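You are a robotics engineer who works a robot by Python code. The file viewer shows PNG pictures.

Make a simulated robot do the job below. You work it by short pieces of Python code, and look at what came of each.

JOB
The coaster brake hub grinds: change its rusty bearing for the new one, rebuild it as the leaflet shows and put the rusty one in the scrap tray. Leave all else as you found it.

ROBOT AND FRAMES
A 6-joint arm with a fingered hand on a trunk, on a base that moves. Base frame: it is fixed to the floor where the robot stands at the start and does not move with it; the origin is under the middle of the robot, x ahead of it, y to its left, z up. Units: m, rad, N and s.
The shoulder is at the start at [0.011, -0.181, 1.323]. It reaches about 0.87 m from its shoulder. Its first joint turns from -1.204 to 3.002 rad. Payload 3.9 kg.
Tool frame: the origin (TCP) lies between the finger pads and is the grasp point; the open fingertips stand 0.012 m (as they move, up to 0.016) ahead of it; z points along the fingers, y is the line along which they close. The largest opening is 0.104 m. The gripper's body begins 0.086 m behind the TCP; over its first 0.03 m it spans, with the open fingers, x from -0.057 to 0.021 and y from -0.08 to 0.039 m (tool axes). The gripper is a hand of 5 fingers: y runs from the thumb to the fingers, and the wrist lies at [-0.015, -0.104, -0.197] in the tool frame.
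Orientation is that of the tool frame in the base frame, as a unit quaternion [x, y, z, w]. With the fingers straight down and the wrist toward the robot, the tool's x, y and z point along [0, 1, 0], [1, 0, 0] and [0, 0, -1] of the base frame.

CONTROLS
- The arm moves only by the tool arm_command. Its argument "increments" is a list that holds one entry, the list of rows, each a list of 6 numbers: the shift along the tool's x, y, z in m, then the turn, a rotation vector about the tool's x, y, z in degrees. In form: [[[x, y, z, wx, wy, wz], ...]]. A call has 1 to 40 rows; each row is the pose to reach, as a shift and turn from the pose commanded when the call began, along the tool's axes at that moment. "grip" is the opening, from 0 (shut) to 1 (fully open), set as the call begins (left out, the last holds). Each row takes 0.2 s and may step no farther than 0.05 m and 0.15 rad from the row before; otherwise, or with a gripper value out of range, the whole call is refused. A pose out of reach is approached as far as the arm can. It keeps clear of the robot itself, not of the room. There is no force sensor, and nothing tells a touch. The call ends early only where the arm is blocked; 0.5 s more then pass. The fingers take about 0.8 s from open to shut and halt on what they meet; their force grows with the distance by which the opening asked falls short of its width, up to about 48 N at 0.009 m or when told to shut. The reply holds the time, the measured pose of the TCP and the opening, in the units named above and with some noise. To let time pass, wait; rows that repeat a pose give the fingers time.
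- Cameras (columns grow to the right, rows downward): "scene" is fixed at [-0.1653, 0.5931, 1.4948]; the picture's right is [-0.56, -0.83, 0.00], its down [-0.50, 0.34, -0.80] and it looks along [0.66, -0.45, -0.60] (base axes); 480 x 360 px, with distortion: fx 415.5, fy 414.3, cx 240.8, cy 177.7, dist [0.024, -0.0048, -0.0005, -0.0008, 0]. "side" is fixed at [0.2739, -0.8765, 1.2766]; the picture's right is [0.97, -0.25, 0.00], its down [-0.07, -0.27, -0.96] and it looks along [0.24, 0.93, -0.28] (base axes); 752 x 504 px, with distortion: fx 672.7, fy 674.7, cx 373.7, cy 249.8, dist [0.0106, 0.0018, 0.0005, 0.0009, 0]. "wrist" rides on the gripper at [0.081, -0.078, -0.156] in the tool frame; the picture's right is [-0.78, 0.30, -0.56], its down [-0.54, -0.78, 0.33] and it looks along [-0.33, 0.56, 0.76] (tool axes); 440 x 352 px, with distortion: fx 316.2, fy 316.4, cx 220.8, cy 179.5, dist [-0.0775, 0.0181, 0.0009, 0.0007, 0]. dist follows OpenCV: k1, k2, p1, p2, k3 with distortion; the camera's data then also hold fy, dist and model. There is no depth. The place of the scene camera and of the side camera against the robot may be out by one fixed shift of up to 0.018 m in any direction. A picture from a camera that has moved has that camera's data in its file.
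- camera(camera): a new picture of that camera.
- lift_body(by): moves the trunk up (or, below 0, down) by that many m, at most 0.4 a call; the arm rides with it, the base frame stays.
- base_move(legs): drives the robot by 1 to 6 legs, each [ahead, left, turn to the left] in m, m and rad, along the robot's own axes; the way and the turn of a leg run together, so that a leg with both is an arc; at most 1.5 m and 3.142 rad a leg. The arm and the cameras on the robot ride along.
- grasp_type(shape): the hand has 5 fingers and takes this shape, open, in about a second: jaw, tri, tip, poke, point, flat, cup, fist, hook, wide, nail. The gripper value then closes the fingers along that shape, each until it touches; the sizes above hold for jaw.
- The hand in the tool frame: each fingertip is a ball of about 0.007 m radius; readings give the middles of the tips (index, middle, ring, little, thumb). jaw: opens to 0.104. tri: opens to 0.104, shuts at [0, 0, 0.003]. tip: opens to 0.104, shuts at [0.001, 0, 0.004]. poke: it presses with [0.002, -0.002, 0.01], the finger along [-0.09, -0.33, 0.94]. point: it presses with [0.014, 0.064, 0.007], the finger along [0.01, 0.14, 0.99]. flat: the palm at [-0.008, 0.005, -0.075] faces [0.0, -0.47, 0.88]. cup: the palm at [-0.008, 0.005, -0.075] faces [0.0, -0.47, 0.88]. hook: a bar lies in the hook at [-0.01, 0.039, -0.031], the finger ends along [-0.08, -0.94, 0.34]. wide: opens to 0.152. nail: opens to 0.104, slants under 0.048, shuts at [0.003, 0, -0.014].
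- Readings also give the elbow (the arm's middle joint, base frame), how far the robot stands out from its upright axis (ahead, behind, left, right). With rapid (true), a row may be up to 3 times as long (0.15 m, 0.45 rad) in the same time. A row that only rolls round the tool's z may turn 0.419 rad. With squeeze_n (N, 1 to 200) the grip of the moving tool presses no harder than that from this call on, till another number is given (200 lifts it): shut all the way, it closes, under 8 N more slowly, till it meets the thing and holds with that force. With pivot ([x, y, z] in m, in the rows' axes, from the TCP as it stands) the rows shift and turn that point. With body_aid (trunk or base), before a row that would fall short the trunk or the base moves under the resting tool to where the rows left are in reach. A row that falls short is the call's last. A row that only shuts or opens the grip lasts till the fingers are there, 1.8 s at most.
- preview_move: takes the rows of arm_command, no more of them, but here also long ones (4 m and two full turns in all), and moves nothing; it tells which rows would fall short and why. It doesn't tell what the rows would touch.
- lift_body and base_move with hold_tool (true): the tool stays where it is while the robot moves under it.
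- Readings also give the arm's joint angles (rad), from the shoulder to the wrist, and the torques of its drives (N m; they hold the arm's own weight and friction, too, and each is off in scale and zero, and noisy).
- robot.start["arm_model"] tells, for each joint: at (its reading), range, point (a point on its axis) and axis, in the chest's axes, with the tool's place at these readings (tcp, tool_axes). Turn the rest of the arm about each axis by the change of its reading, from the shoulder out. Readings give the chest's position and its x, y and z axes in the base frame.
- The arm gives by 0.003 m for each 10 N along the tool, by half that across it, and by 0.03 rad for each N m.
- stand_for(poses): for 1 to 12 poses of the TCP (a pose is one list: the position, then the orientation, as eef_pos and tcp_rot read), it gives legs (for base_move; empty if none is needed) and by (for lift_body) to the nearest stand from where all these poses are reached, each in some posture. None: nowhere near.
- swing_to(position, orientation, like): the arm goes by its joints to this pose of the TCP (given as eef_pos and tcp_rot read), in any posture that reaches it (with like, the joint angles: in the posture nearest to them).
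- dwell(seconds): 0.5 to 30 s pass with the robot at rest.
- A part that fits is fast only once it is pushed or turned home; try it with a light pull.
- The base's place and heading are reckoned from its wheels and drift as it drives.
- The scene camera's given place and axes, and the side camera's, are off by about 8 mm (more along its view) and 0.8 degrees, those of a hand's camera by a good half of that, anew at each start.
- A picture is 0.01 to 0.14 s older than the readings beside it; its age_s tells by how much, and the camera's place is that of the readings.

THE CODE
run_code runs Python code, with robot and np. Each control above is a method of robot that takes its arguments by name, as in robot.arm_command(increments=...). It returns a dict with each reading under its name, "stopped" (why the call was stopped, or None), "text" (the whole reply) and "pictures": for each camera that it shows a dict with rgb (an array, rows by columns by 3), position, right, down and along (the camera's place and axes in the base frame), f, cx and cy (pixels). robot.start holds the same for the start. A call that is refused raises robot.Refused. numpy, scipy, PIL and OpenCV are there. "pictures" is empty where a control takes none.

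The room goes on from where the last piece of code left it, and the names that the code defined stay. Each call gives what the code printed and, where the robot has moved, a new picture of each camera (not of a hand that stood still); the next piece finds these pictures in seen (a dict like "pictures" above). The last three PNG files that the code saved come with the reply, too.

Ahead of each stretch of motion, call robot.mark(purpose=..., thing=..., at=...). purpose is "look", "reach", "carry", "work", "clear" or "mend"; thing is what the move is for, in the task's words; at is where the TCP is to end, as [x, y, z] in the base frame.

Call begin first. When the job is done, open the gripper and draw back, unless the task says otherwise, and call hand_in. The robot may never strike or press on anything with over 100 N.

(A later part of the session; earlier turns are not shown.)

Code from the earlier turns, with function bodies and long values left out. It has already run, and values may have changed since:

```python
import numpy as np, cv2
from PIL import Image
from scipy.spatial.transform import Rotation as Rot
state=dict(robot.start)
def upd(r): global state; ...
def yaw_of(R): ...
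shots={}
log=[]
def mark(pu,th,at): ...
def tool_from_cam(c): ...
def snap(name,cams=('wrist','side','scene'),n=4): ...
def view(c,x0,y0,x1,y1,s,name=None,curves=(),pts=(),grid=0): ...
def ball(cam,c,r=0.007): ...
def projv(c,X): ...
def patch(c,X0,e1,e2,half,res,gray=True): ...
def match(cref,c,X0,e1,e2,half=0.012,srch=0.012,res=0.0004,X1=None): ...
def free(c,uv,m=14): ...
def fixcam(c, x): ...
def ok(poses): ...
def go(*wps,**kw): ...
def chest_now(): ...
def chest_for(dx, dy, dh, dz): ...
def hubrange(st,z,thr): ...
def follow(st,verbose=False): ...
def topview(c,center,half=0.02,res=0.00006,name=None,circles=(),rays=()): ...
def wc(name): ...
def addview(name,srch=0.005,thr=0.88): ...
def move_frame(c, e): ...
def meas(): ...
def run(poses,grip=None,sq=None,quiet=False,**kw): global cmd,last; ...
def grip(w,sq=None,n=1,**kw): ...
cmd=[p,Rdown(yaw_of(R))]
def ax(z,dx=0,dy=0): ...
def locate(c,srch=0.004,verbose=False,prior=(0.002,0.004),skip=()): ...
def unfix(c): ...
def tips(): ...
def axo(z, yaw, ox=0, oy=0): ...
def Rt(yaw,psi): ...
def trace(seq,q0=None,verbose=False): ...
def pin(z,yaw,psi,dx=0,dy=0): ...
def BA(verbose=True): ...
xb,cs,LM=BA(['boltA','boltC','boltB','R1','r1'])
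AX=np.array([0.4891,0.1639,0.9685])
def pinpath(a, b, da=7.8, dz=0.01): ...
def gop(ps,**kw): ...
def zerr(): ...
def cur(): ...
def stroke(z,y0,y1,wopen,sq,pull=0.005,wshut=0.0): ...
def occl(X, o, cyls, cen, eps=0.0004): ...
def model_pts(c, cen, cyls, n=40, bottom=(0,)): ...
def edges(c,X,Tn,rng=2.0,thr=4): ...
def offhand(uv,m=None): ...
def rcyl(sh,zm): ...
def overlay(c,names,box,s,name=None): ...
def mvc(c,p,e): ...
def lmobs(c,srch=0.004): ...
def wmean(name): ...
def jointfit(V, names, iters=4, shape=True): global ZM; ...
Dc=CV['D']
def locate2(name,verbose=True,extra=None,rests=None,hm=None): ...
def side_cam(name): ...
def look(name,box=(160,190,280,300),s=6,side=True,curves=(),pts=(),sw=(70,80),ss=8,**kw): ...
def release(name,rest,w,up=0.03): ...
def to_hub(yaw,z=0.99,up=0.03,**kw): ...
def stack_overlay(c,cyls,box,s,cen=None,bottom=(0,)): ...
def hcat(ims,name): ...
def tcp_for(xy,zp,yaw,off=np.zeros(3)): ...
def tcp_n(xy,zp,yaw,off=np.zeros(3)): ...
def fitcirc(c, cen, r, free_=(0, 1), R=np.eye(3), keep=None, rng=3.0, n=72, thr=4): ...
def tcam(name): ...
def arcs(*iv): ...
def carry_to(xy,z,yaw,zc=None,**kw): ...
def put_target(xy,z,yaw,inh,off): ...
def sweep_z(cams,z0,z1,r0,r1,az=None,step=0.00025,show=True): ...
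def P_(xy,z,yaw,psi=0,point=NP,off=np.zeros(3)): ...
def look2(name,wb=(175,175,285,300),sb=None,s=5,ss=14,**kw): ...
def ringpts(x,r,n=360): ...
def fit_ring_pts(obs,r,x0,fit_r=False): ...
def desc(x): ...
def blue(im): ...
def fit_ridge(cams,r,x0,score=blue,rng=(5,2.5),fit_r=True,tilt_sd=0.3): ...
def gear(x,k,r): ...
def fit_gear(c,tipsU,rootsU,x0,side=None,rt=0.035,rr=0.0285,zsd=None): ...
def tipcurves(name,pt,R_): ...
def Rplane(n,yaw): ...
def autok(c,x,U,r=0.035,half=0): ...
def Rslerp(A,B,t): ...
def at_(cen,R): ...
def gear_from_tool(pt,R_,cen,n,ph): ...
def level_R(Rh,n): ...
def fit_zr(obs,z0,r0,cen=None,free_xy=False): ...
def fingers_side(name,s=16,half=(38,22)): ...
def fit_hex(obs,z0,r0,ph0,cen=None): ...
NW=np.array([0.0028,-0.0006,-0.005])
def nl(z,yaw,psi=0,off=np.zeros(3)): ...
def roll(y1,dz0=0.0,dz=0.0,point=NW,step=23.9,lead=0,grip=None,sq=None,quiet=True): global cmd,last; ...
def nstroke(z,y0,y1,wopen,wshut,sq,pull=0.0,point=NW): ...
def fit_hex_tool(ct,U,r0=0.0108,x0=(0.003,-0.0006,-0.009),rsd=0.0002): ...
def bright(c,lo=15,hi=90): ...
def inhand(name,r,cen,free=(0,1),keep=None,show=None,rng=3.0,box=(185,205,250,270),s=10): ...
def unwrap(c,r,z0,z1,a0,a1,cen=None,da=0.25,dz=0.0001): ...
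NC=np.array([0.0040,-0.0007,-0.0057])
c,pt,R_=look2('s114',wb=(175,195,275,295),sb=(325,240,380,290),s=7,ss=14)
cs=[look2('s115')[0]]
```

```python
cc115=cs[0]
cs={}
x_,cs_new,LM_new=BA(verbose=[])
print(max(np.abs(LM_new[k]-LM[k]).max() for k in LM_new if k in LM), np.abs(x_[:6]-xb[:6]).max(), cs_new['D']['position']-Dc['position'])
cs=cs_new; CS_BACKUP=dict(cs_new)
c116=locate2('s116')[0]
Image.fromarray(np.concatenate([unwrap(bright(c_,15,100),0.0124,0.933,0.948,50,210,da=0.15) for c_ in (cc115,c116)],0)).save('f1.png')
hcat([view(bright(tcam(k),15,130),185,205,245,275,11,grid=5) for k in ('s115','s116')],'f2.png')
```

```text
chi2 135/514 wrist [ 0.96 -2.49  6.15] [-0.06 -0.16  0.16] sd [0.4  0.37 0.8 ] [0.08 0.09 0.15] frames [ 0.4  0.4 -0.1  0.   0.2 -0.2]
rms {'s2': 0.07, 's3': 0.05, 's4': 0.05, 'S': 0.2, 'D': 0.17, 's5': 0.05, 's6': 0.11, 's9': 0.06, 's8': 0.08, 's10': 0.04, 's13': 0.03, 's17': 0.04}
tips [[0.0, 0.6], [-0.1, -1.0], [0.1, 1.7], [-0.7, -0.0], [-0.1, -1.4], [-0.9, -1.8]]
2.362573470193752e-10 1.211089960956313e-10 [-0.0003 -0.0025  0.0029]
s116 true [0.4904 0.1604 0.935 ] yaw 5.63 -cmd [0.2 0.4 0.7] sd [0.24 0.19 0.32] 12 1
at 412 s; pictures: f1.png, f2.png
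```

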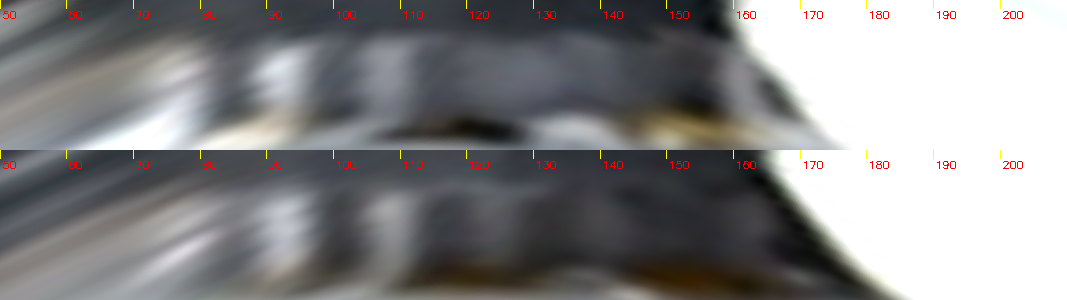

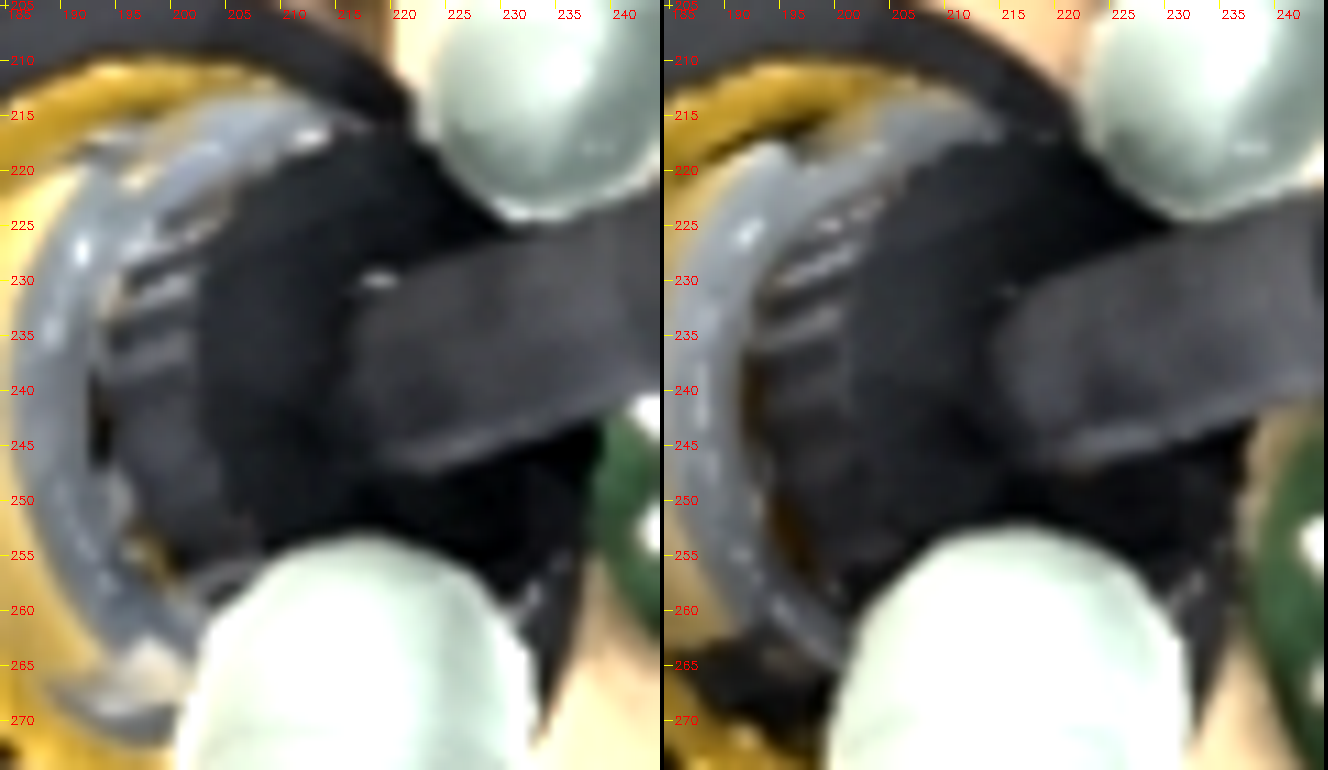

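```python
import inspect
d=snap('s117')
Image.fromarray(d['wrist']['rgb']).resize((1320,1056),Image.BICUBIC).save('w.png')
Image.fromarray(d['side']['rgb']).resize((1504,1008),Image.BICUBIC).save('s.png')
Image.fromarray(d['scene']['rgb']).resize((1440,1080),Image.BICUBIC).save('c.png')
import os; print([f for f in os.listdir('.') if f.endswith('png')][:400])
print(list(shots.keys()))
```

```text
['s91.png', 's10.png', 's78.png', 's18.png', 's45.png', 's96.png', 's79.png', 's35.png', 's102.png', 's41.png', 's92.png', 's7.png', 's103.png', 's60.png', 's97.png', 's13.png', 's108.png', 's61.png', 's75.png', 's17.png', 's105.png', 's80.png', 's112.png', 's52.png', 's65.png', 's28.png', 'a.png', 's43.png', 's77.png', 's30.png', 's37.png', 's90.png', 's70.png', 's27.png', 's111.png', 's89.png', 's69.png', 'c.png', 's38.png', 's20.png', 's.png', 's59.png', 's23.png', 's50.png', 'f2.png', 's83.png', 's106.png', 's113.png', 'w.png', 's33.png', 's36.png', 's34.png', 's48.png', 's11.png', 's8.png', 's95.png', 's25.png', 's71.png', 's84.png', 's32.png', 's115.png', 's101.png', 's88.png', 's100.png', 's44.png', 's72.png', 's54.png', 's67.png', 's22.png', 's26.png', 's107.png', 's82.png', 's74.png', 's110.png', 's85.png', 's99.png', 's64.png', 's104.png', 's39.png', 's98.png', 's93.png', 's114.png', 's9.png', 's63.png', 's15.png', 's51.png', 's81.png', 's73.png', 's87.png', 's14.png', 's86.png', 's68.png', 's94.png', 's76.png', 's31.png', 's40.png', 's58.png', 'o2.png', 'f1.png', 's16.png', 's24.png', 's57.png', 's62.png', 's42.png', 'o.png', 's21.png', 's19.png', 's53.png', 's12.png', 's66.png', 's109.png', 'b.png', 's55.png']
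['s1', 's2', 's3', 's4', 's5', 's6', 's7', 's8', 's9', 's10', 's11', 's12', 's13', 's14', 's15', 's16', 's17', 's18', 's19', 's20', 's21', 's22', 's23', 's24', 's25', 'tmp', 's26', 's27', 's28', 's29', 's30', 's31', 's32', 's33', 's34', 's35', 's36', 's37', 's38', 's39', 's40', 's41', 's42', 's43', 's44', 's45', 's46', 's47', 's48', 's49', 's50', 's51', 's52', 's53', 's54', 's55', 's56', 's57', 's58', 's59', 's60', 's61', 's62', 's63', 's64', 's65', 's66', 's67', 's68', 's69', 's70', 's71', 's72', 's73', 's74', 's75', 's76', 's77', 's78', 's79', 's80', 's81', 's82', 's83', 's84', 's85', 's86', 's87', 's88', 's89', 's90', 's91', 's92', 's93', 's94', 's95', 's96', 's97', 's98', 's99', 's100', 's101', 's102', 's103', 's104', 's105', 's106', 's107', 's108', 's109', 's110', 's111', 's112', 's113', 's114', 's115', 's116', 's117']
at 412 s; pictures: w.png, s.png, c.png
```

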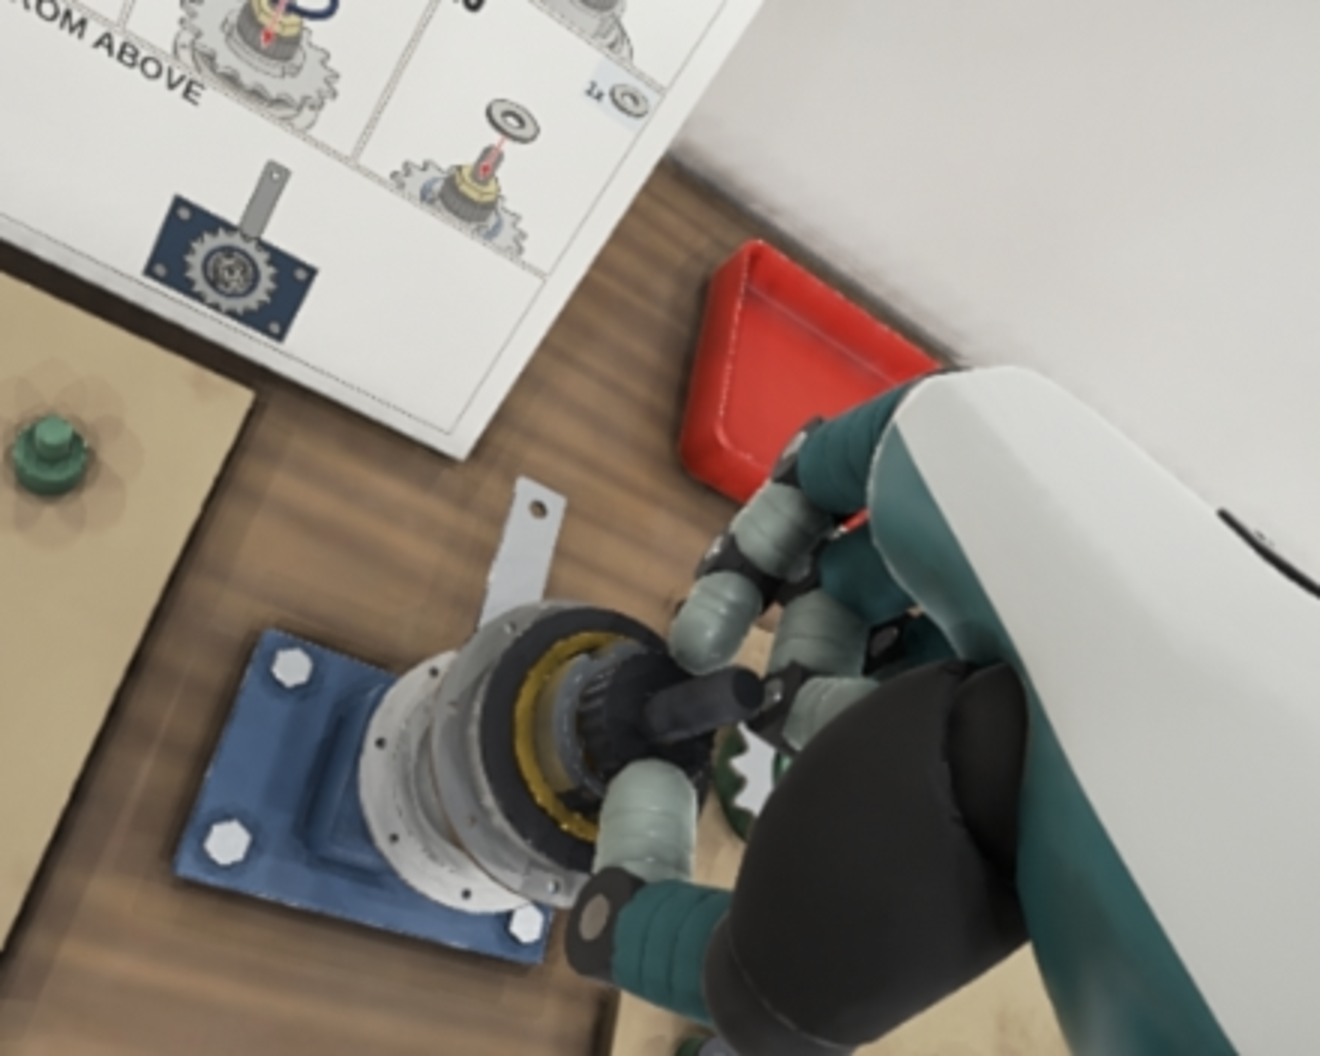

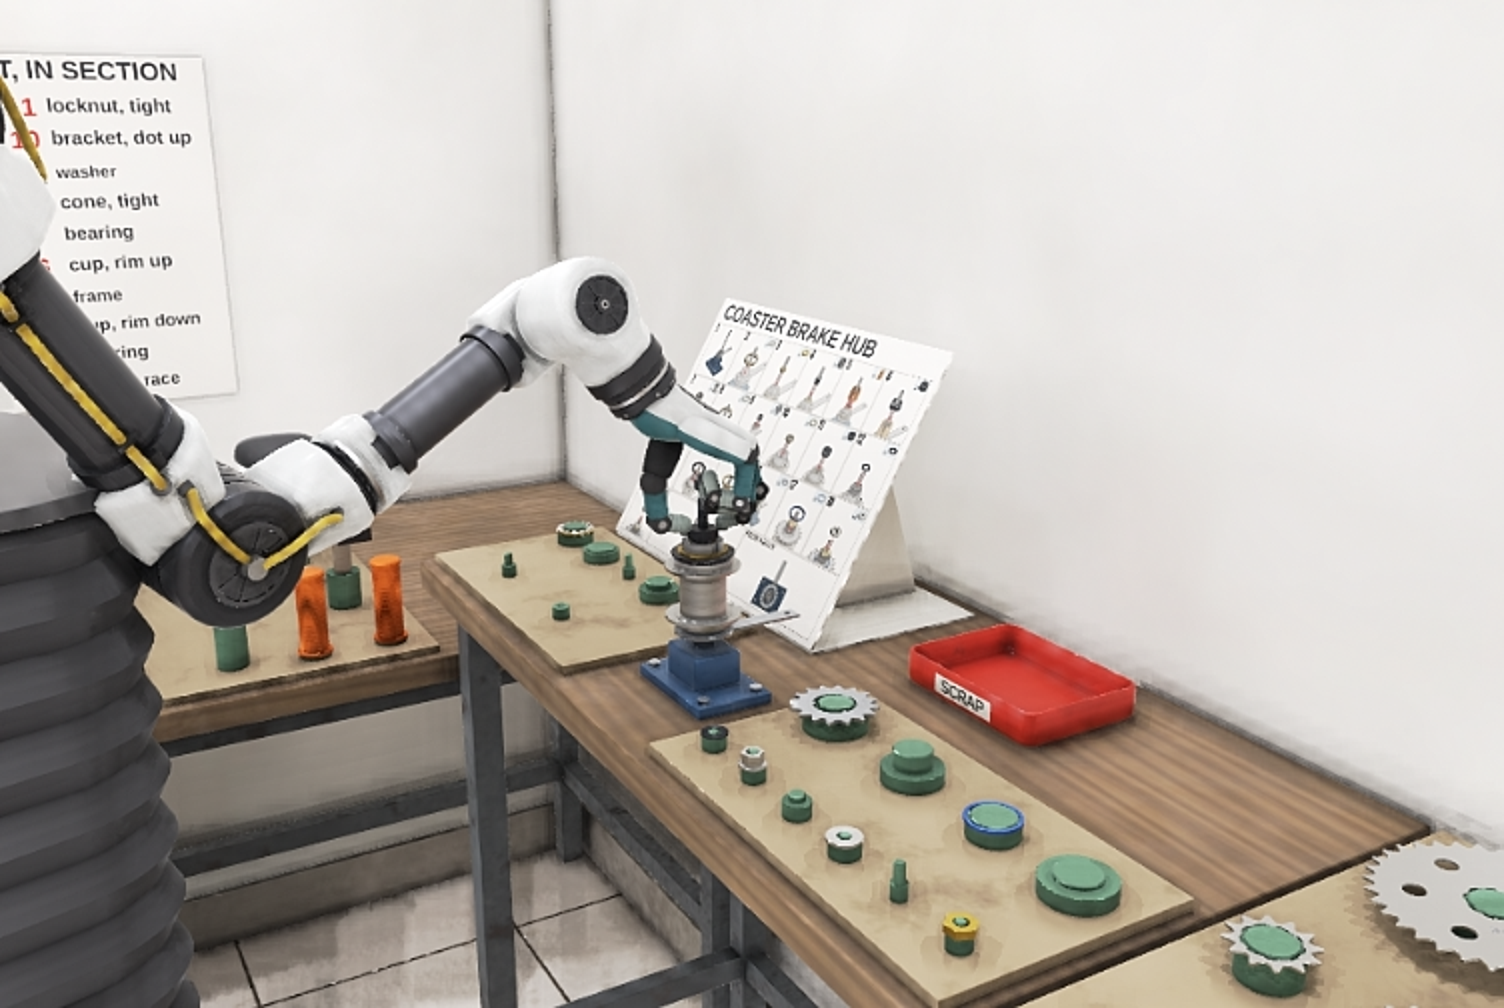

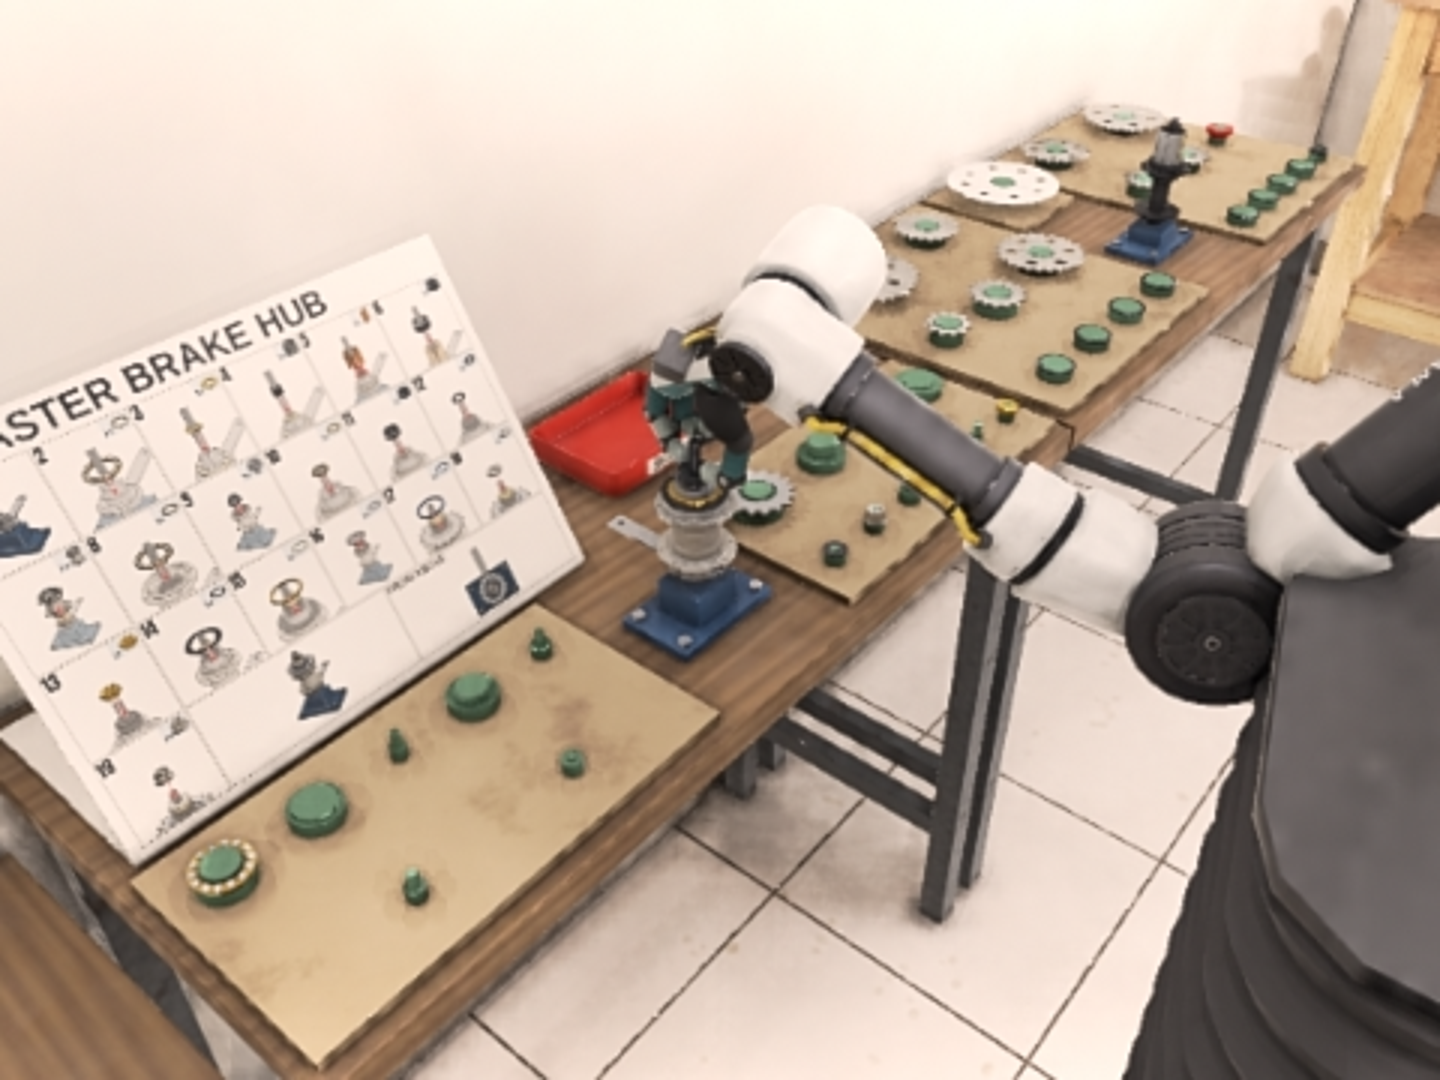

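```python
def avg(cam,n=30):
    ims=[]
    for i in range(n):
        p=robot.camera(camera=cam)['pictures'][cam]; ims.append(p['rgb'].astype(np.float32))
    return np.mean(ims,0)
A0=avg('wrist',40)
def stretch(A,lo,hi,box,s=10):
    x0,y0,x1,y1=box; B=np.clip((A[y0:y1,x0:x1]-lo)*255/(hi-lo),0,255).astype(np.float32)
    return np.clip(cv2.resize(B,None,fx=s,fy=s,interpolation=cv2.INTER_CUBIC),0,255).astype(np.uint8)
Image.fromarray(stretch(A0,15,85,(170,195,270,290),11)).save('a.png')
tips(); print(state['gripper_width'], state["joints allow a turn about the tool's z of"])
```

```text
tips [[3.4, 16.4, -14.0], [-9.0, -3.9, -49.6], [3.3, -19.3, -15.4]] tau [16.65, -1.23, -0.09, 5.07, -0.51, 0.88, -0.02]
0.0193 [0.349, -2.269]
at 412 s; pictures: a.png
```

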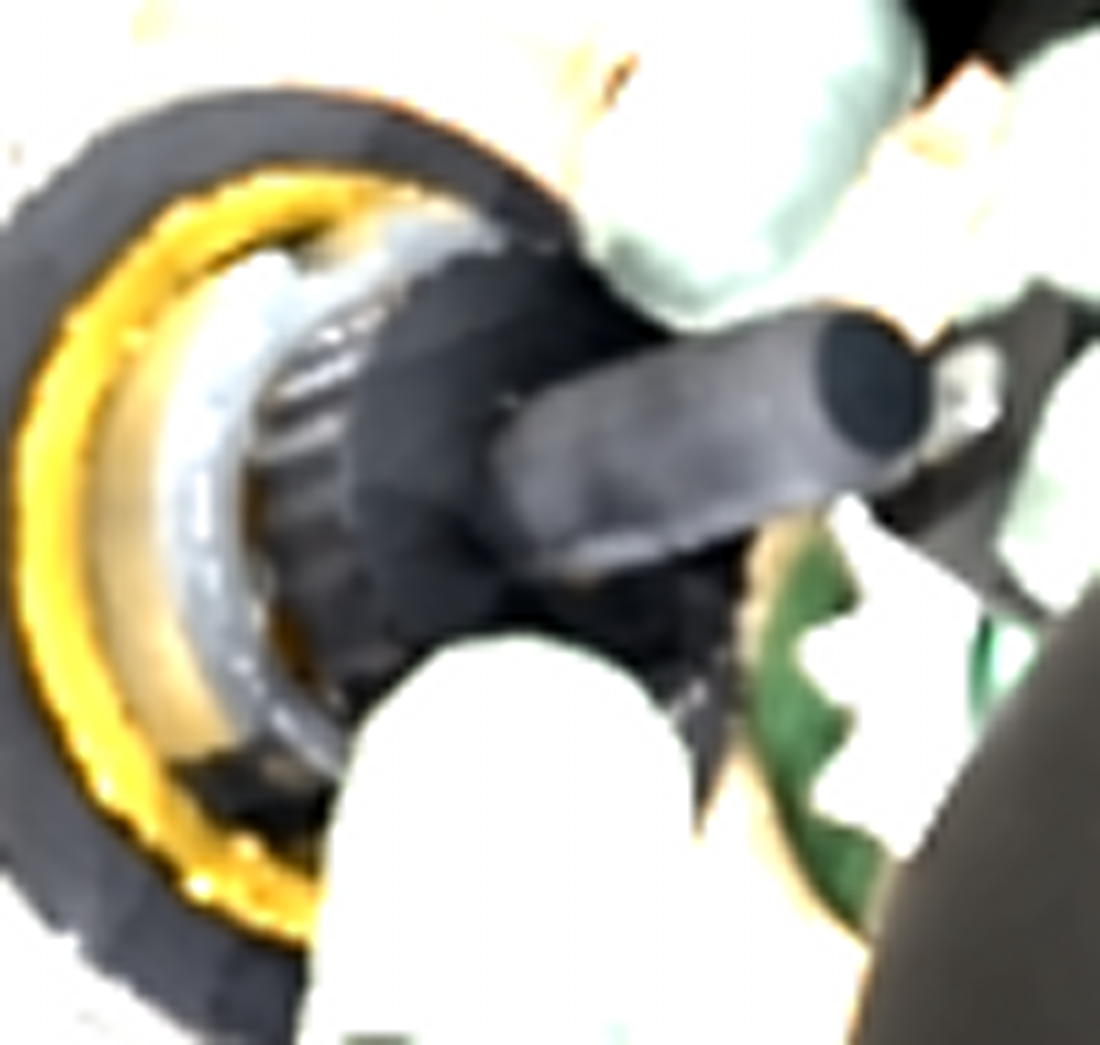

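```python
for L in log[-95:]:
    t,cp,cR,p,R,w,q,tau,e,ft=L
    ft=np.array(ft)*1e3
    psi=np.degrees(np.arccos(-cR[2,2]))
    print('%.1f'%t,'z%.4f'%cp[2],'yaw%6.1f'%yaw_of(cR),'psi%3.0f'%psi,'err',((p-cp)*1e3).round(1),'ea',np.degrees(Rot.from_matrix(R@cR.T).as_rotvec()).round(1),'w%.1f'%(w*1e3),'I',ft[0].round(1),'T',ft[4].round(1),'t7',tau[-1])
```

```text
2.  -19.4 -14.3] t7 -0.01
311.5 z0.9468 yaw  -2.0 psi  0 err [ 0.7  1.7 -0.1] ea [0.3 0.1 0.3] w14.2 I [  3.2  14.4 -14.2] T [  2.9 -15.4 -14.5] t7 0.02
313.3 z0.9508 yaw 117.4 psi  0 err [-1.7  0.7 -1.7] ea [0.1 0.3 0.2] w13.2 I [  2.8  12.6 -13.8] T [  3.2 -16.1 -13.5] t7 -0.04
314.9 z0.9471 yaw  -2.0 psi  0 err [-0.8  1.2  0.2] ea [ 0.2 -0.   0. ] w25.0 I [  2.4  18.9 -14.6] T [  2.  -21.1 -15.6] t7 0.03
316.5 z0.9471 yaw  -2.0 psi  0 err [-1.1  0.5  0.6] ea [-0.   0.   0.2] w13.1 I [  2.5  15.  -13. ] T [  3.2 -15.8 -15.3] t7 0.0
318.2 z0.9511 yaw 117.4 psi  0 err [-1.3  0.3 -2.1] ea [0.1 0.1 0.3] w12.7 I [  2.6  12.8 -13. ] T [  3.6 -16.6 -15.1] t7 0.03
318.8 z0.9551 yaw 117.4 psi  0 err [-0.8  1.3 -0.8] ea [0.1 0.2 0.2] w12.6 I [  2.6  12.8 -13. ] T [  4.4 -16.1 -13.6] t7 -0.02
320.0 z0.9771 yaw 110.0 psi  0 err [-1.6  1.  -0.4] ea [0.1 0.3 0.2] w12.1 I [  2.6  12.8 -13. ] T [  3.1 -15.6 -13.7] t7 -0.02
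code182:4: RuntimeWarning: invalid value encountered in arccos
  psi=np.degrees(np.arccos(-cR[2,2]))
324.1 z0.8345 yaw  20.0 psinan err [ 4.   0.5 -0.9] ea [0.3 0.1 0.2] w12.1 I [  2.6  12.8 -13. ] T [  3.1 -15.6 -13.7] t7 0.01
324.7 z0.8264 yaw  20.0 psinan err [ 2.7  0.7 -0.3] ea [0.4 0.1 0.3] w12.1 I [  2.6  12.8 -13. ] T [  3.1 -15.6 -13.7] t7 0.03
325.6 z0.8179 yaw  20.0 psinan err [1.9 1.  1.1] ea [0.3 0.1 0.3] w12.1 I [  2.6  12.8 -13. ] T [  2.2 -16.5 -13.8] t7 -0.03
326.9 z0.8179 yaw  20.0 psinan err [ 3.1  0.3 -0. ] ea [0.3 0.  0.2] w26.2 I [  2.2  20.  -13.4] T [  1.5 -20.6 -15.1] t7 0.01
327.8 z0.8479 yaw  20.0 psinan err [ 1.8  1.8 -0.7] ea [ 0.2 -0.   0.3] w26.2 I [  2.2  20.  -13.4] T [  1.5 -20.6 -15.1] t7 -0.03
331.0 z0.9530 yaw  20.0 psi  3 err [0.8 1.9 1.1] ea [-0.2  0.1  0.4] w19.4 I [  3.2  16.7 -14.6] T [  4.  -17.9 -15. ] t7 0.03
332.2 z0.9383 yaw  20.0 psi  3 err [ 0.2 -0.3 -0.3] ea [-0.2  0.2  0.5] w19.4 I [  3.2  16.7 -14.6] T [  4.  -17.9 -15. ] t7 0.03
333.3 z0.9383 yaw  20.0 psi  3 err [ 0.3 -0.1 -0.6] ea [-0.   0.1  0.4] w14.9 I [  3.   15.  -12.9] T [  2.6 -16.3 -15.6] t7 -0.01
334.3 z0.9463 yaw  20.0 psi  3 err [ 0.8  0.3 -0.9] ea [-0.1  0.2  0.4] w14.5 I [  3.   15.  -12.9] T [  2.  -15.6 -14.7] t7 0.06
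337.0 z0.8280 yaw  20.0 psi  0 err [ 0.6  1.5 -1.7] ea [0.3 0.4 0.4] w14.5 I [  3.   15.  -12.9] T [  2.3 -16.1 -14.5] t7 0.04
338.0 z0.8153 yaw  20.0 psi  0 err [-0.8  0.  -0.5] ea [-0.1  0.1  0.3] w14.6 I [  3.   15.  -12.9] T [  2.3 -16.1 -14.5] t7 0.0
339.4 z0.8153 yaw  20.0 psi  0 err [-0.5 -0.1 -0.6] ea [-0.1  0.1  0.3] w24.8 I [  2.4  19.7 -14.6] T [  3.5 -21.  -15.4] t7 0.02
340.2 z0.8453 yaw  20.0 psi  0 err [ 0.6  0.2 -0.7] ea [-0.  -0.   0.5] w24.8 I [  2.4  19.7 -14.6] T [  3.5 -21.  -15.4] t7 0.04
342.6 z0.9741 yaw  -0.0 psi 40 err [ 0.4  0.  -1.1] ea [-0.3  0.2  0. ] w24.8 I [  2.4  19.7 -14.6] T [  3.5 -21.  -15.4] t7 0.0
345.4 z0.9417 yaw -15.0 psi 55 err [ 0.  -0.7 -0.4] ea [-0.1  0.1  0.2] w33.0 I [-0.2 26.1  5.7] T [ -0.2 -25.8   2.8] t7 -0.02
346.3 z0.9425 yaw -15.0 psi 55 err [-0.9  0.1  0.3] ea [-0.1  0.2  0.3] w28.1 I [-0.4 22.   3.4] T [  0.3 -23.4   2.7] t7 0.02
347.4 z0.9425 yaw -15.0 psi 55 err [-0.1  0.2  0.5] ea [-0.1  0.1  0.2] w21.0 I [-0.1 16.1  4.3] T [  0.2 -16.7   2.4] t7 -0.03
349.2 z0.9425 yaw  20.0 psi 55 err [-0.9  3.   1.2] ea [0.4 0.3 0.4] w20.0 I [ 0.9 15.5  4.1] T [  0.  -16.5   2.2] t7 -0.15
350.5 z0.9425 yaw  20.0 psi 55 err [-0.4  0.6 -0.5] ea [0.2 0.3 0.2] w37.7 I [-0.7 24.6  4.1] T [ -0.2 -26.3   3.2] t7 -0.01
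352.9 z0.9810 yaw  -6.0 psi  0 err [ 1.1  1.  -1.5] ea [ 0.1 -0.1  0.2] w37.7 I [-0.7 24.6  4.1] T [ -0.2 -26.3   3.2] t7 -0.03
355.5 z0.9446 yaw  -6.0 psi  0 err [-0.4  0.5 -0.3] ea [ 0.2 -0.1  0.2] w35.1 I [ 8.4 24.   4.1] T [ -0.5 -25.3   3. ] t7 0.0
357.1 z0.9446 yaw  -6.0 psi  0 err [ 1.1 -0.3 -0.9] ea [ 0.2 -0.3  0.1] w20.8 I [ 9.3 14.8  3.6] T [ -0.1 -17.8   2.1] t7 0.01
358.9 z0.9446 yaw 119.0 psi  0 err [-5.5 -0.5 -0.3] ea [0.5 0.5 0.2] w19.4 I [ 8.  12.8  3.1] T [  8.2 -13.1   2.6] t7 -0.25
361.5 z0.9449 yaw  -6.0 psi  0 err [0.9 1.5 0.1] ea [ 0.1 -0.   0.1] w34.4 I [ 9.4 24.1  3.5] T [  0.9 -24.5   3.5] t7 0.0
362.8 z0.9449 yaw  -6.0 psi  0 err [-0.3  0.2 -0.5] ea [-0.1 -0.   0.3] w22.4 I [ 7.8 15.9  3.5] T [  0.7 -16.7   1.2] t7 0.0
364.6 z0.9449 yaw 119.0 psi  0 err [-3.6 -2.6  0.1] ea [0.3 0.6 0.4] w20.1 I [ 7.7 14.3  2.6] T [  6.3 -13.6   2.1] t7 -0.33
367.1 z0.9453 yaw  -6.0 psi  0 err [-0.3 -0.5 -0.5] ea [ 0.2 -0.1  0. ] w33.1 I [ 8.6 23.6  4.1] T [  1.1 -25.3   3.2] t7 0.02
368.5 z0.9453 yaw  -6.0 psi  0 err [ 0.9  0.6 -0.6] ea [-0.  -0.1  0.2] w19.4 I [ 8.8 16.1  4. ] T [ -0.2 -17.    3.3] t7 0.0
370.2 z0.9453 yaw 119.0 psi  0 err [-4.9 -3.  -0.7] ea [0.3 0.5 0.4] w18.7 I [ 9.2 13.   3.1] T [  4.7 -12.4   1.8] t7 -0.29
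372.9 z0.9456 yaw  -6.0 psi  0 err [ 0.2 -0.5 -0.5] ea [ 0.2  0.  -0.1] w31.8 I [ 8.2 23.8  4.2] T [ -0.5 -24.8   2.5] t7 -0.01
374.1 z0.9456 yaw  -6.0 psi  0 err [ 1.2 -0.  -1.4] ea [ 0.1 -0.   0.2] w22.3 I [ 7.7 16.2  4.2] T [  0.4 -17.1   1.6] t7 0.01
375.7 z0.9456 yaw 119.0 psi  0 err [-4.7 -1.9 -0.5] ea [0.1 0.8 0.1] w20.0 I [ 9.  14.1  4.2] T [  6.4 -13.5   2.1] t7 -0.35
378.5 z0.9460 yaw  -6.0 psi  0 err [ 1.6 -0.7  0.5] ea [ 0.1 -0.2 -0. ] w33.6 I [ 9.7 24.5  4.2] T [ -0.2 -24.8   3.4] t7 -0.02
379.8 z0.9460 yaw  -6.0 psi  0 err [ 1.3  1.2 -0.3] ea [-0.  -0.1  0.2] w20.6 I [ 9.5 15.2  4.5] T [  0.1 -17.1   1.8] t7 0.02
381.6 z0.9460 yaw 119.0 psi  0 err [-5.4  0.6 -0.4] ea [0.5 0.6 0.4] w18.6 I [ 8.5 10.9  2.5] T [ 10.5 -10.4  -0.5] t7 -0.33
382.8 z0.9460 yaw 119.0 psi  0 err [-1.8 -0.3 -0.6] ea [0.2 0.5 0.1] w38.9 I [ 9.2 26.2  4.4] T [  0.4 -27.2   3. ] t7 -0.01
383.4 z0.9448 yaw 105.0 psi  0 err [-1.5  0.3 -0.6] ea [0.2 0.4 0.4] w38.7 I [ 9.2 26.2  4.4] T [  0.4 -27.2   3. ] t7 -0.02
384.8 z0.9448 yaw 105.0 psi  0 err [-1.3  1.2 -0.9] ea [0.4 0.5 0.3] w21.5 I [ 8.3 16.   2.1] T [ -0.1 -16.9   3.2] t7 0.03
385.5 z0.9448 yaw 112.5 psi  0 err [-1.7 -0.  -1. ] ea [0.3 0.2 0.3] w21.8 I [ 8.3 16.   2.1] T [  1.2 -17.7   3.6] t7 0.04
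386.9 z0.9448 yaw 112.5 psi  0 err [-1.5  0.1 -0.8] ea [0.2 0.2 0.3] w36.0 I [ 9.1 24.9  3.5] T [ -0.4 -26.4   3.3] t7 0.03
387.9 z0.9794 yaw 100.0 psi  0 err [-1.5  0.9 -0.8] ea [ 0.3  0.4 -0.1] w36.1 I [ 9.1 24.9  3.5] T [ -0.4 -26.4   3.3] t7 0.04
393.5 z0.9423 yaw -22.0 psi 62 err [-0.2 -1.7 -1. ] ea [0.1 0.3 0.3] w33.1 I [-0.3 23.5  4.4] T [  0.4 -25.2   3.5] t7 0.01
396.2 z0.9423 yaw  38.0 psi 62 err [-5.2  7.2  0.4] ea [0.6 0.2 0.6] w16.9 I [ 1.8 12.4  2.6] T [  3.1 -14.7   2.4] t7 0.0
397.6 z0.9423 yaw  38.0 psi 62 err [-0.7  1.3 -0.2] ea [0.1 0.1 0.3] w34.8 I [ 1.  23.   3.3] T [ -0.9 -23.6   3.7] t7 0.02
398.7 z0.9423 yaw  38.0 psi 62 err [-1.   1.5  0.1] ea [0.1 0.1 0.2] w23.5 I [-0.3 15.9  3.3] T [  0.2 -17.4   1.5] t7 -0.02
399.5 z0.9423 yaw  45.2 psi 62 err [-0.2  1.1  0.1] ea [ 0.3  0.3 -0.1] w23.1 I [ 0.  16.7  3.3] T [  1.  -19.4   2.6] t7 0.0
400.2 z0.9423 yaw  45.2 psi 62 err [-0.4  1.1  0.4] ea [ 0.3  0.3 -0.2] w21.0 I [ 0.4 17.7  4.3] T [  0.6 -17.7   3. ] t7 -0.09
401.0 z0.9423 yaw  52.7 psi 62 err [ 0.7  0.3 -0.2] ea [ 0.2  0.3 -0. ] w22.4 I [-0.4 16.1  2.9] T [  1.9 -19.1   2.8] t7 -0.03
401.9 z0.9483 yaw  52.7 psi 62 err [-2.  -0.3 -1. ] ea [0.1 0.5 0.1] w20.1 I [6.9 8.6 1.4] T [ -2.1 -17.9   2.6] t7 0.18
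403.5 z0.9483 yaw  52.7 psi 62 err [ 0.9 -0.4 -0.8] ea [0.1 0.3 0. ] w35.5 I [ 0.5 25.9  4.3] T [  0.5 -25.6   3.3] t7 -0.03
406.2 z0.9770 yaw  -2.0 psi  0 err [-0.1 -0.  -0.7] ea [-0.2  0.1  0.2] w35.2 I [ 0.5 25.9  4.3] T [  0.5 -25.6   3.3] t7 -0.01
408.9 z0.9593 yaw  -2.0 psi  0 err [ 0.   0.6 -1.7] ea [-0.1  0.1  0.4] w28.5 I [  1.7  22.4 -12.6] T [  1.5 -23.4 -14.5] t7 0.01
410.0 z0.9343 yaw  -2.0 psi  0 err [ 0.5 -1.1 -2.1] ea [-0.2  0.1  0.3] w28.9 I [  1.7  22.4 -12.6] T [  1.5 -23.4 -14.5] t7 0.03
411.1 z0.9343 yaw  -2.0 psi  0 err [ 0.5 -1.  -1.6] ea [-0.2  0.   0.3] w20.0 I [  3.4  16.4 -14. ] T [  1.4 -19.5 -15.7] t7 -0.01
411.8 z0.9343 yaw   5.5 psi  0 err [ 0.8 -0.7 -0.5] ea [-0.   0.   0.1] w19.3 I [  3.4  16.4 -14. ] T [  3.3 -19.3 -15.4] t7 -0.02
at 412 s; pictures: none, as the robot has not moved
```

```python
def plog(t0,t1):
    for L in log:
        t,cp,cR,p,R,w,q,tau,e,ft=L
        if not t0<=t<=t1: continue
        ft=np.array(ft)*1e3
        psi=np.degrees(np.arccos(np.clip(-cR[2,2],-1,1)))
        print('%.1f'%t,'z%.4f'%cp[2],'y%6.1f'%yaw_of(cR),'p%2.0f'%psi,'e',((p-cp)*1e3).round(1),'ez%.1f'%np.degrees(Rot.from_matrix(R@cR.T).as_rotvec())[2],'w%.1f'%(w*1e3),'I',ft[0].round(1),'T',ft[4].round(1),tau[3:])
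plog(0,62)
print()
plog(238,272)
```

```text
Traceback (most recent call last):
  File "code183", line 8, in <module>
    plog(0,62)
    ~~~~^^^^^^
  File "code183", line 3, in plog
    t,cp,cR,p,R,w,q,tau,e,ft=L
    ^^^^^^^^^^^^^^^^^^^^^^^^
ValueError: not enough values to unpack (expected 10, got 8)
at 412 s; pictures: none, as the robot has not moved
```

```python
def plog(t0,t1):
    for L in log:
        t,cp,cR,p,R,w,q,tau=L[:8]
        if not t0<=t<=t1: continue
        ft=np.array(L[9])*1e3 if len(L)>9 else np.zeros((5,3))
        psi=np.degrees(np.arccos(np.clip(-cR[2,2],-1,1)))
        print('%.1f'%t,'z%.4f'%cp[2],'y%6.1f'%yaw_of(cR),'p%2.0f'%psi,'e',((p-cp)*1e3).round(1),'ez%.1f'%np.degrees(Rot.from_matrix(R@cR.T).as_rotvec())[2],'w%.1f'%(w*1e3),'I',ft[0].round(1),'T',ft[4].round(1),tau[4:])
plog(8,58)
print()
plog(246,272)
```

```text
11.9 z1.0150 y  30.0 p 0 e [0.3 0.1 0. ] ez-0.3 w42.5 I [0. 0. 0.] T [0. 0. 0.] [-0.41, 0.83, -0.02]
15.4 z0.9840 y  -8.0 p 0 e [-0.7  2.   2. ] ez0.1 w37.6 I [0. 0. 0.] T [0. 0. 0.] [-0.87, 0.75, 0.0]
16.4 z0.9652 y  -9.0 p 0 e [ 1.1 -0.9 -0.4] ez0.4 w31.2 I [ 0.3 23.4  3.9] T [ -0.9 -25.1   3. ] [-0.94, 0.79, 0.0]
17.9 z0.9652 y  -9.0 p 0 e [ 1.3 -1.5  1.2] ez0.3 w13.1 I [ 0.8 12.8  3.7] T [  0.3 -11.7   2.5] [-0.77, 0.31, -0.02]
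20.1 z0.9655 y  51.0 p 0 e [-4.4  5.8  1.5] ez0.7 w7.1 I [0.7 7.2 2.9] T [ 7.2  1.3 -1.1] [-2.51, -0.1, -0.3]
21.3 z0.9655 y  51.0 p 0 e [-1.4 -0.7  1. ] ez0.1 w41.3 I [ 0.2 26.3  3.8] T [ -0.2 -27.7   3. ] [-0.41, 0.93, 0.03]
22.7 z0.9950 y  17.0 p 0 e [ 0.4 -2.6  1.4] ez-0.0 w41.1 I [ 0.2 26.3  3.8] T [ -0.2 -27.7   3. ] [-0.72, 1.04, 0.0]
25.1 z0.9655 y  17.0 p 0 e [0.6 0.1 0.7] ez0.1 w33.1 I [ 8.4 21.5  4. ] T [ -0.4 -20.7   2.5] [-0.73, 0.94, 0.02]
26.5 z0.9655 y  17.0 p 0 e [-0.6  0.4  0.4] ez0.1 w10.8 I [8.3 9.7 4.2] T [  1.  -11.6   1.8] [-1.27, 0.77, -0.07]
28.0 z0.9655 y  37.0 p 0 e [3.1 1.5 2.1] ez0.2 w5.4 I [6.4 7.6 3.2] T [10.6  5.1 -3.6] [-0.83, -1.85, -0.02]
29.4 z0.9655 y  37.0 p 0 e [-1.2 -1.6  1. ] ez0.1 w36.7 I [ 9.2 24.9  4.6] T [  0.7 -25.6   2.6] [-0.47, 0.95, 0.06]
30.1 z0.9648 y  39.0 p 0 e [-0.  -0.5  0.2] ez0.1 w24.5 I [ 8.2 16.2  3.1] T [ -0.6 -16.    2.1] [-0.59, 0.89, 0.04]
31.5 z0.9648 y  39.0 p 0 e [-0.  -0.5  0.9] ez-0.0 w12.0 I [ 9.5 12.9  3.5] T [  0.7 -12.3   2. ] [-0.43, 0.64, 0.01]
32.2 z0.9648 y  39.0 p 0 e [-0.6 -1.6  2.1] ez-0.1 w9.0 I [ 9.5 12.9  3.5] T [  1.5 -12.4   1.9] [-0.17, 0.52, 0.03]
33.4 z0.9648 y  51.0 p 0 e [-2.9 -2.   3.6] ez0.2 w6.6 I [ 4.5 13.5  4.3] T [ 2.2 -9.8  2.2] [0.03, 1.45, 0.02]
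34.7 z0.9648 y  51.0 p 0 e [-0.8 -0.7 -0.8] ez0.4 w38.2 I [ 9.4 24.6  4.3] T [ -0.2 -26.8   1.5] [-0.44, 0.97, 0.01]
37.7 z0.9932 y  -5.0 p55 e [-1.3 -0.4  1.5] ez0.1 w37.9 I [ 9.4 24.6  4.3] T [ -0.2 -26.8   1.5] [-0.54, 1.24, 0.01]
40.1 z0.9630 y  -5.0 p55 e [-0.6 -0.2 -0.3] ez-0.0 w30.2 I [ 1.3 15.8  3.4] T [  0.7 -18.    2.6] [-0.66, 1.39, -0.02]
41.1 z0.9630 y  -5.0 p55 e [-1.5  1.9  1.5] ez-0.0 w18.5 I [ 0.8 15.4  2. ] T [ 0.7 -9.2 -0.6] [-1.44, 2.07, 0.1]
42.4 z0.9630 y  15.0 p55 e [-5.2  0.6  0.9] ez0.3 w18.4 I [ 0.8 15.4  2. ] T [ 0.4 -7.8 -0.5] [-1.21, 2.37, 0.04]
44.2 z0.9634 y  60.0 p55 e [0.3 0.7 0.7] ez0.3 w16.1 I [ 1.4 11.   4. ] T [  0.  -14.1   2.2] [0.0, 0.57, -0.05]
45.6 z0.9634 y  60.0 p55 e [ 0.4 -0.2  0.6] ez0.1 w25.3 I [-0.3 20.2  3.7] T [ -0.1 -21.4   2.3] [0.44, 0.24, -0.02]
48.3 z0.9652 y   0.0 p 0 e [ 0.8  0.4 -0.2] ez0.0 w29.7 I [-0.6 21.3  3.8] T [ -0.1 -23.1   3.5] [-0.91, 0.98, -0.01]
49.8 z0.9652 y   0.0 p 0 e [0.7 0.  2. ] ez0.1 w9.1 I [ 1.  11.   4.4] T [  0.3 -14.5   2.6] [-0.5, 0.14, 0.0]
51.5 z0.9652 y 120.0 p 0 e [-1.8  1.7  2.2] ez0.2 w8.2 I [1.2 9.8 3.7] T [  0.6 -14.3   3.6] [-0.47, 0.01, -0.09]
52.2 z0.9702 y 120.0 p 0 e [-1.6  1.1 -2.4] ez0.3 w8.1 I [ 1.1 11.   4. ] T [  0.6 -14.3   3.6] [-0.24, 0.08, 0.05]
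54.1 z0.9648 y  -4.0 p 0 e [ 0.3  0.4 -0.7] ez0.0 w29.1 I [-0.7 21.3  4.5] T [ -0.4 -22.    2.8] [-0.95, 0.95, 0.04]
55.7 z0.9648 y  -4.0 p 0 e [0.6 0.2 1.3] ez0.1 w13.2 I [ 0.7 10.6  4.6] T [  0.  -14.1   1.8] [-0.59, 0.03, -0.04]
57.7 z0.9703 y 118.0 p 0 e [-0.8  0.5 -0.8] ez0.6 w11.7 I [ 0.7 10.6  4.6] T [  0.9 -12.9   2. ] [-0.09, 0.06, 0.03]

247.1 z0.9425 y  -2.0 p 0 e [-0.  -0.4  0.2] ez0.1 w24.5 I [  3.9  20.  -14.6] T [  2.  -21.7 -15.3] [-0.81, 0.74, 0.0]
248.4 z0.9425 y  -2.0 p 0 e [ 1.2 -1.   0.8] ez0.4 w13.2 I [  3.   14.5 -12.5] T [  3.5 -15.6 -14.7] [-0.79, 0.31, 0.03]
249.9 z0.9425 y 117.4 p 0 e [-0.6 -0.1  1.9] ez0.1 w13.3 I [  3.2  13.4 -13.6] T [  3.5 -15.6 -14.7] [0.08, -0.24, -0.01]
252.4 z0.9428 y  -2.0 p 0 e [ 0.2 -0.7  0.3] ez0.1 w25.5 I [  2.4  20.1 -13.5] T [  2.2 -20.9 -13.6] [-0.96, 0.94, 0.0]
253.7 z0.9428 y  -2.0 p 0 e [ 1.  -0.7  1.2] ez0.3 w13.3 I [  3.7  13.6 -12.8] T [  1.7 -16.2 -15.2] [-0.61, 0.32, -0.03]
255.2 z0.9428 y 117.4 p 0 e [-1.8 -0.5  0.4] ez0.2 w13.2 I [  2.7  13.5 -13.6] T [  3.  -16.6 -14.4] [0.15, 0.29, -0.02]
257.6 z0.9432 y  -2.0 p 0 e [0.4 0.1 0. ] ez-0.0 w24.7 I [  2.   20.  -13.5] T [  1.6 -19.8 -15.2] [-0.97, 0.73, -0.02]
259.0 z0.9432 y  -2.0 p 0 e [0.6 0.2 1.1] ez0.2 w13.9 I [  2.9  13.9 -14.2] T [  2.7 -16.3 -14.9] [-0.72, 0.4, -0.02]
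260.4 z0.9432 y 117.4 p 0 e [-0.7  0.3  2.3] ez-0.1 w13.8 I [  2.9  13.9 -14.2] T [  2.7 -16.3 -14.9] [-0.04, 0.48, -0.06]
262.8 z0.9435 y  -2.0 p 0 e [ 0.1 -0.3  0.6] ez0.1 w24.9 I [  2.6  18.9 -14.2] T [  2.3 -21.  -15.2] [-0.95, 0.71, 0.01]
264.1 z0.9435 y  -2.0 p 0 e [ 1.  -0.9  1.9] ez0.3 w13.7 I [  2.4  13.6 -13.9] T [  3.2 -16.3 -15.4] [-0.61, 0.79, 0.02]
265.6 z0.9435 y 117.4 p 0 e [ 0.3 -0.1  1.2] ez0.1 w13.6 I [  3.   13.1 -14.7] T [  3.2 -16.3 -15.4] [-0.05, 0.43, -0.05]
268.0 z0.9441 y  -2.0 p 0 e [ 1.2 -0.5  1.6] ez0.2 w25.2 I [  1.4  20.4 -14. ] T [  1.6 -20.8 -14.8] [-0.95, 0.71, 0.0]
269.6 z0.9441 y  -2.0 p 0 e [1.5 0.2 1.8] ez0.5 w14.2 I [  2.9  14.7 -14.8] T [  1.9 -15.1 -15.7] [-0.59, 0.78, 0.01]
271.1 z0.9441 y 117.4 p 0 e [-0.3 -1.5  0.9] ez0.1 w14.2 I [  2.9  14.7 -14.8] T [  3.9 -16.2 -15.4] [0.25, 0.08, 0.0]
at 412 s; pictures: none, as the robot has not moved
```

```python
robot.mark(purpose='work',thing='cone',at=[float(v) for v in cmd[0]])
roll(53.0,point=NC,quiet=False); tips()
d=snap('s118',('wrist','side'),n=6); 
r=upd(robot.camera(camera='wrist')) if False else None
c=tcam(d['wrist']) if False else None
```

```text
t412.8 z 0.9400 yaw 53.0 err [-0.4 -1.3  0.6] zerr 1.1 w19.4 I [  3.4  16.4 -14. ] T [  3.6 -18.4 -15.9] tau1 15.68 
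tips [[3.4, 16.4, -14.0], [-8.7, -4.0, -51.7], [3.6, -18.4, -15.9]] tau [15.68, 0.02, -0.08, 4.3, 0.31, 0.21, -0.02]
at 413 s; pictures: scene, wrist, side
```

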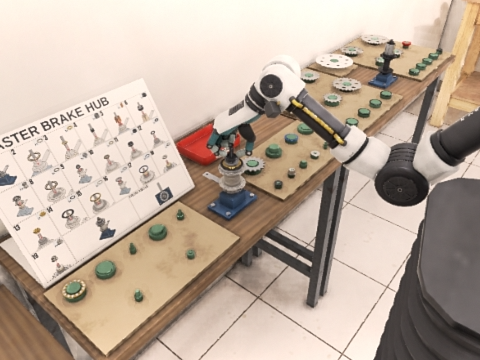

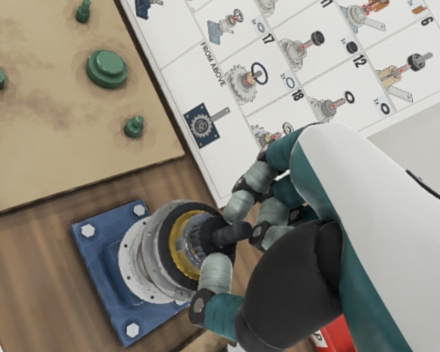

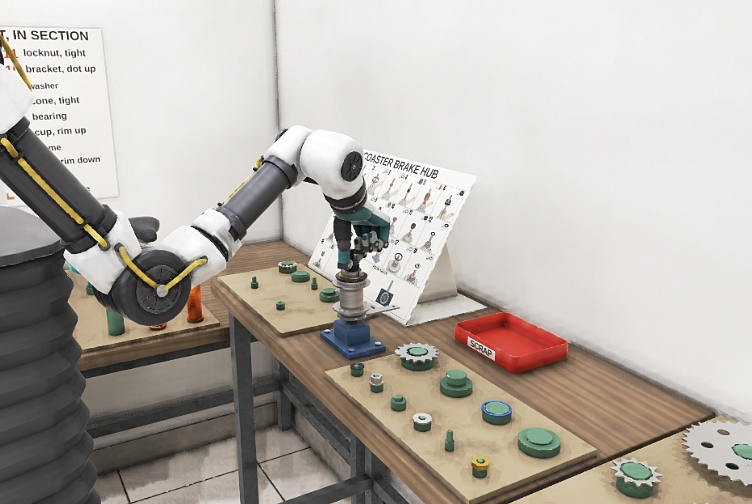

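```python
A1=avg('wrist',40)
Image.fromarray(np.hstack([stretch(A0,15,85,(175,205,255,285),9),stretch(A1,15,85,(175,205,255,285),9)])).save('a.png')
ims=[]
for n in ['s117','s118']:
    c,pt,R_=locate2(n)
    ims.append(unwrap(bright(c,15,100),0.0124,0.933,0.948,60,240))
    cd=side_cam(n); ims.append(unwrap(bright(cd,15,130),0.0124,0.933,0.948,170,350))
Image.fromarray(np.vstack(ims)).resize((1440,1200)).save('b.png')
```

```text
s117 true [0.4904 0.1604 0.935 ] yaw 5.63 -cmd [0.2 0.4 0.7] sd [0.23 0.19 0.32] 12 1
s118 true [0.4934 0.1615 0.9356] yaw 52.98 -cmd [ 0.7 -0.5  1.3] sd [0.21 0.18 0.34] 18 3
at 413 s; pictures: a.png, b.png
```

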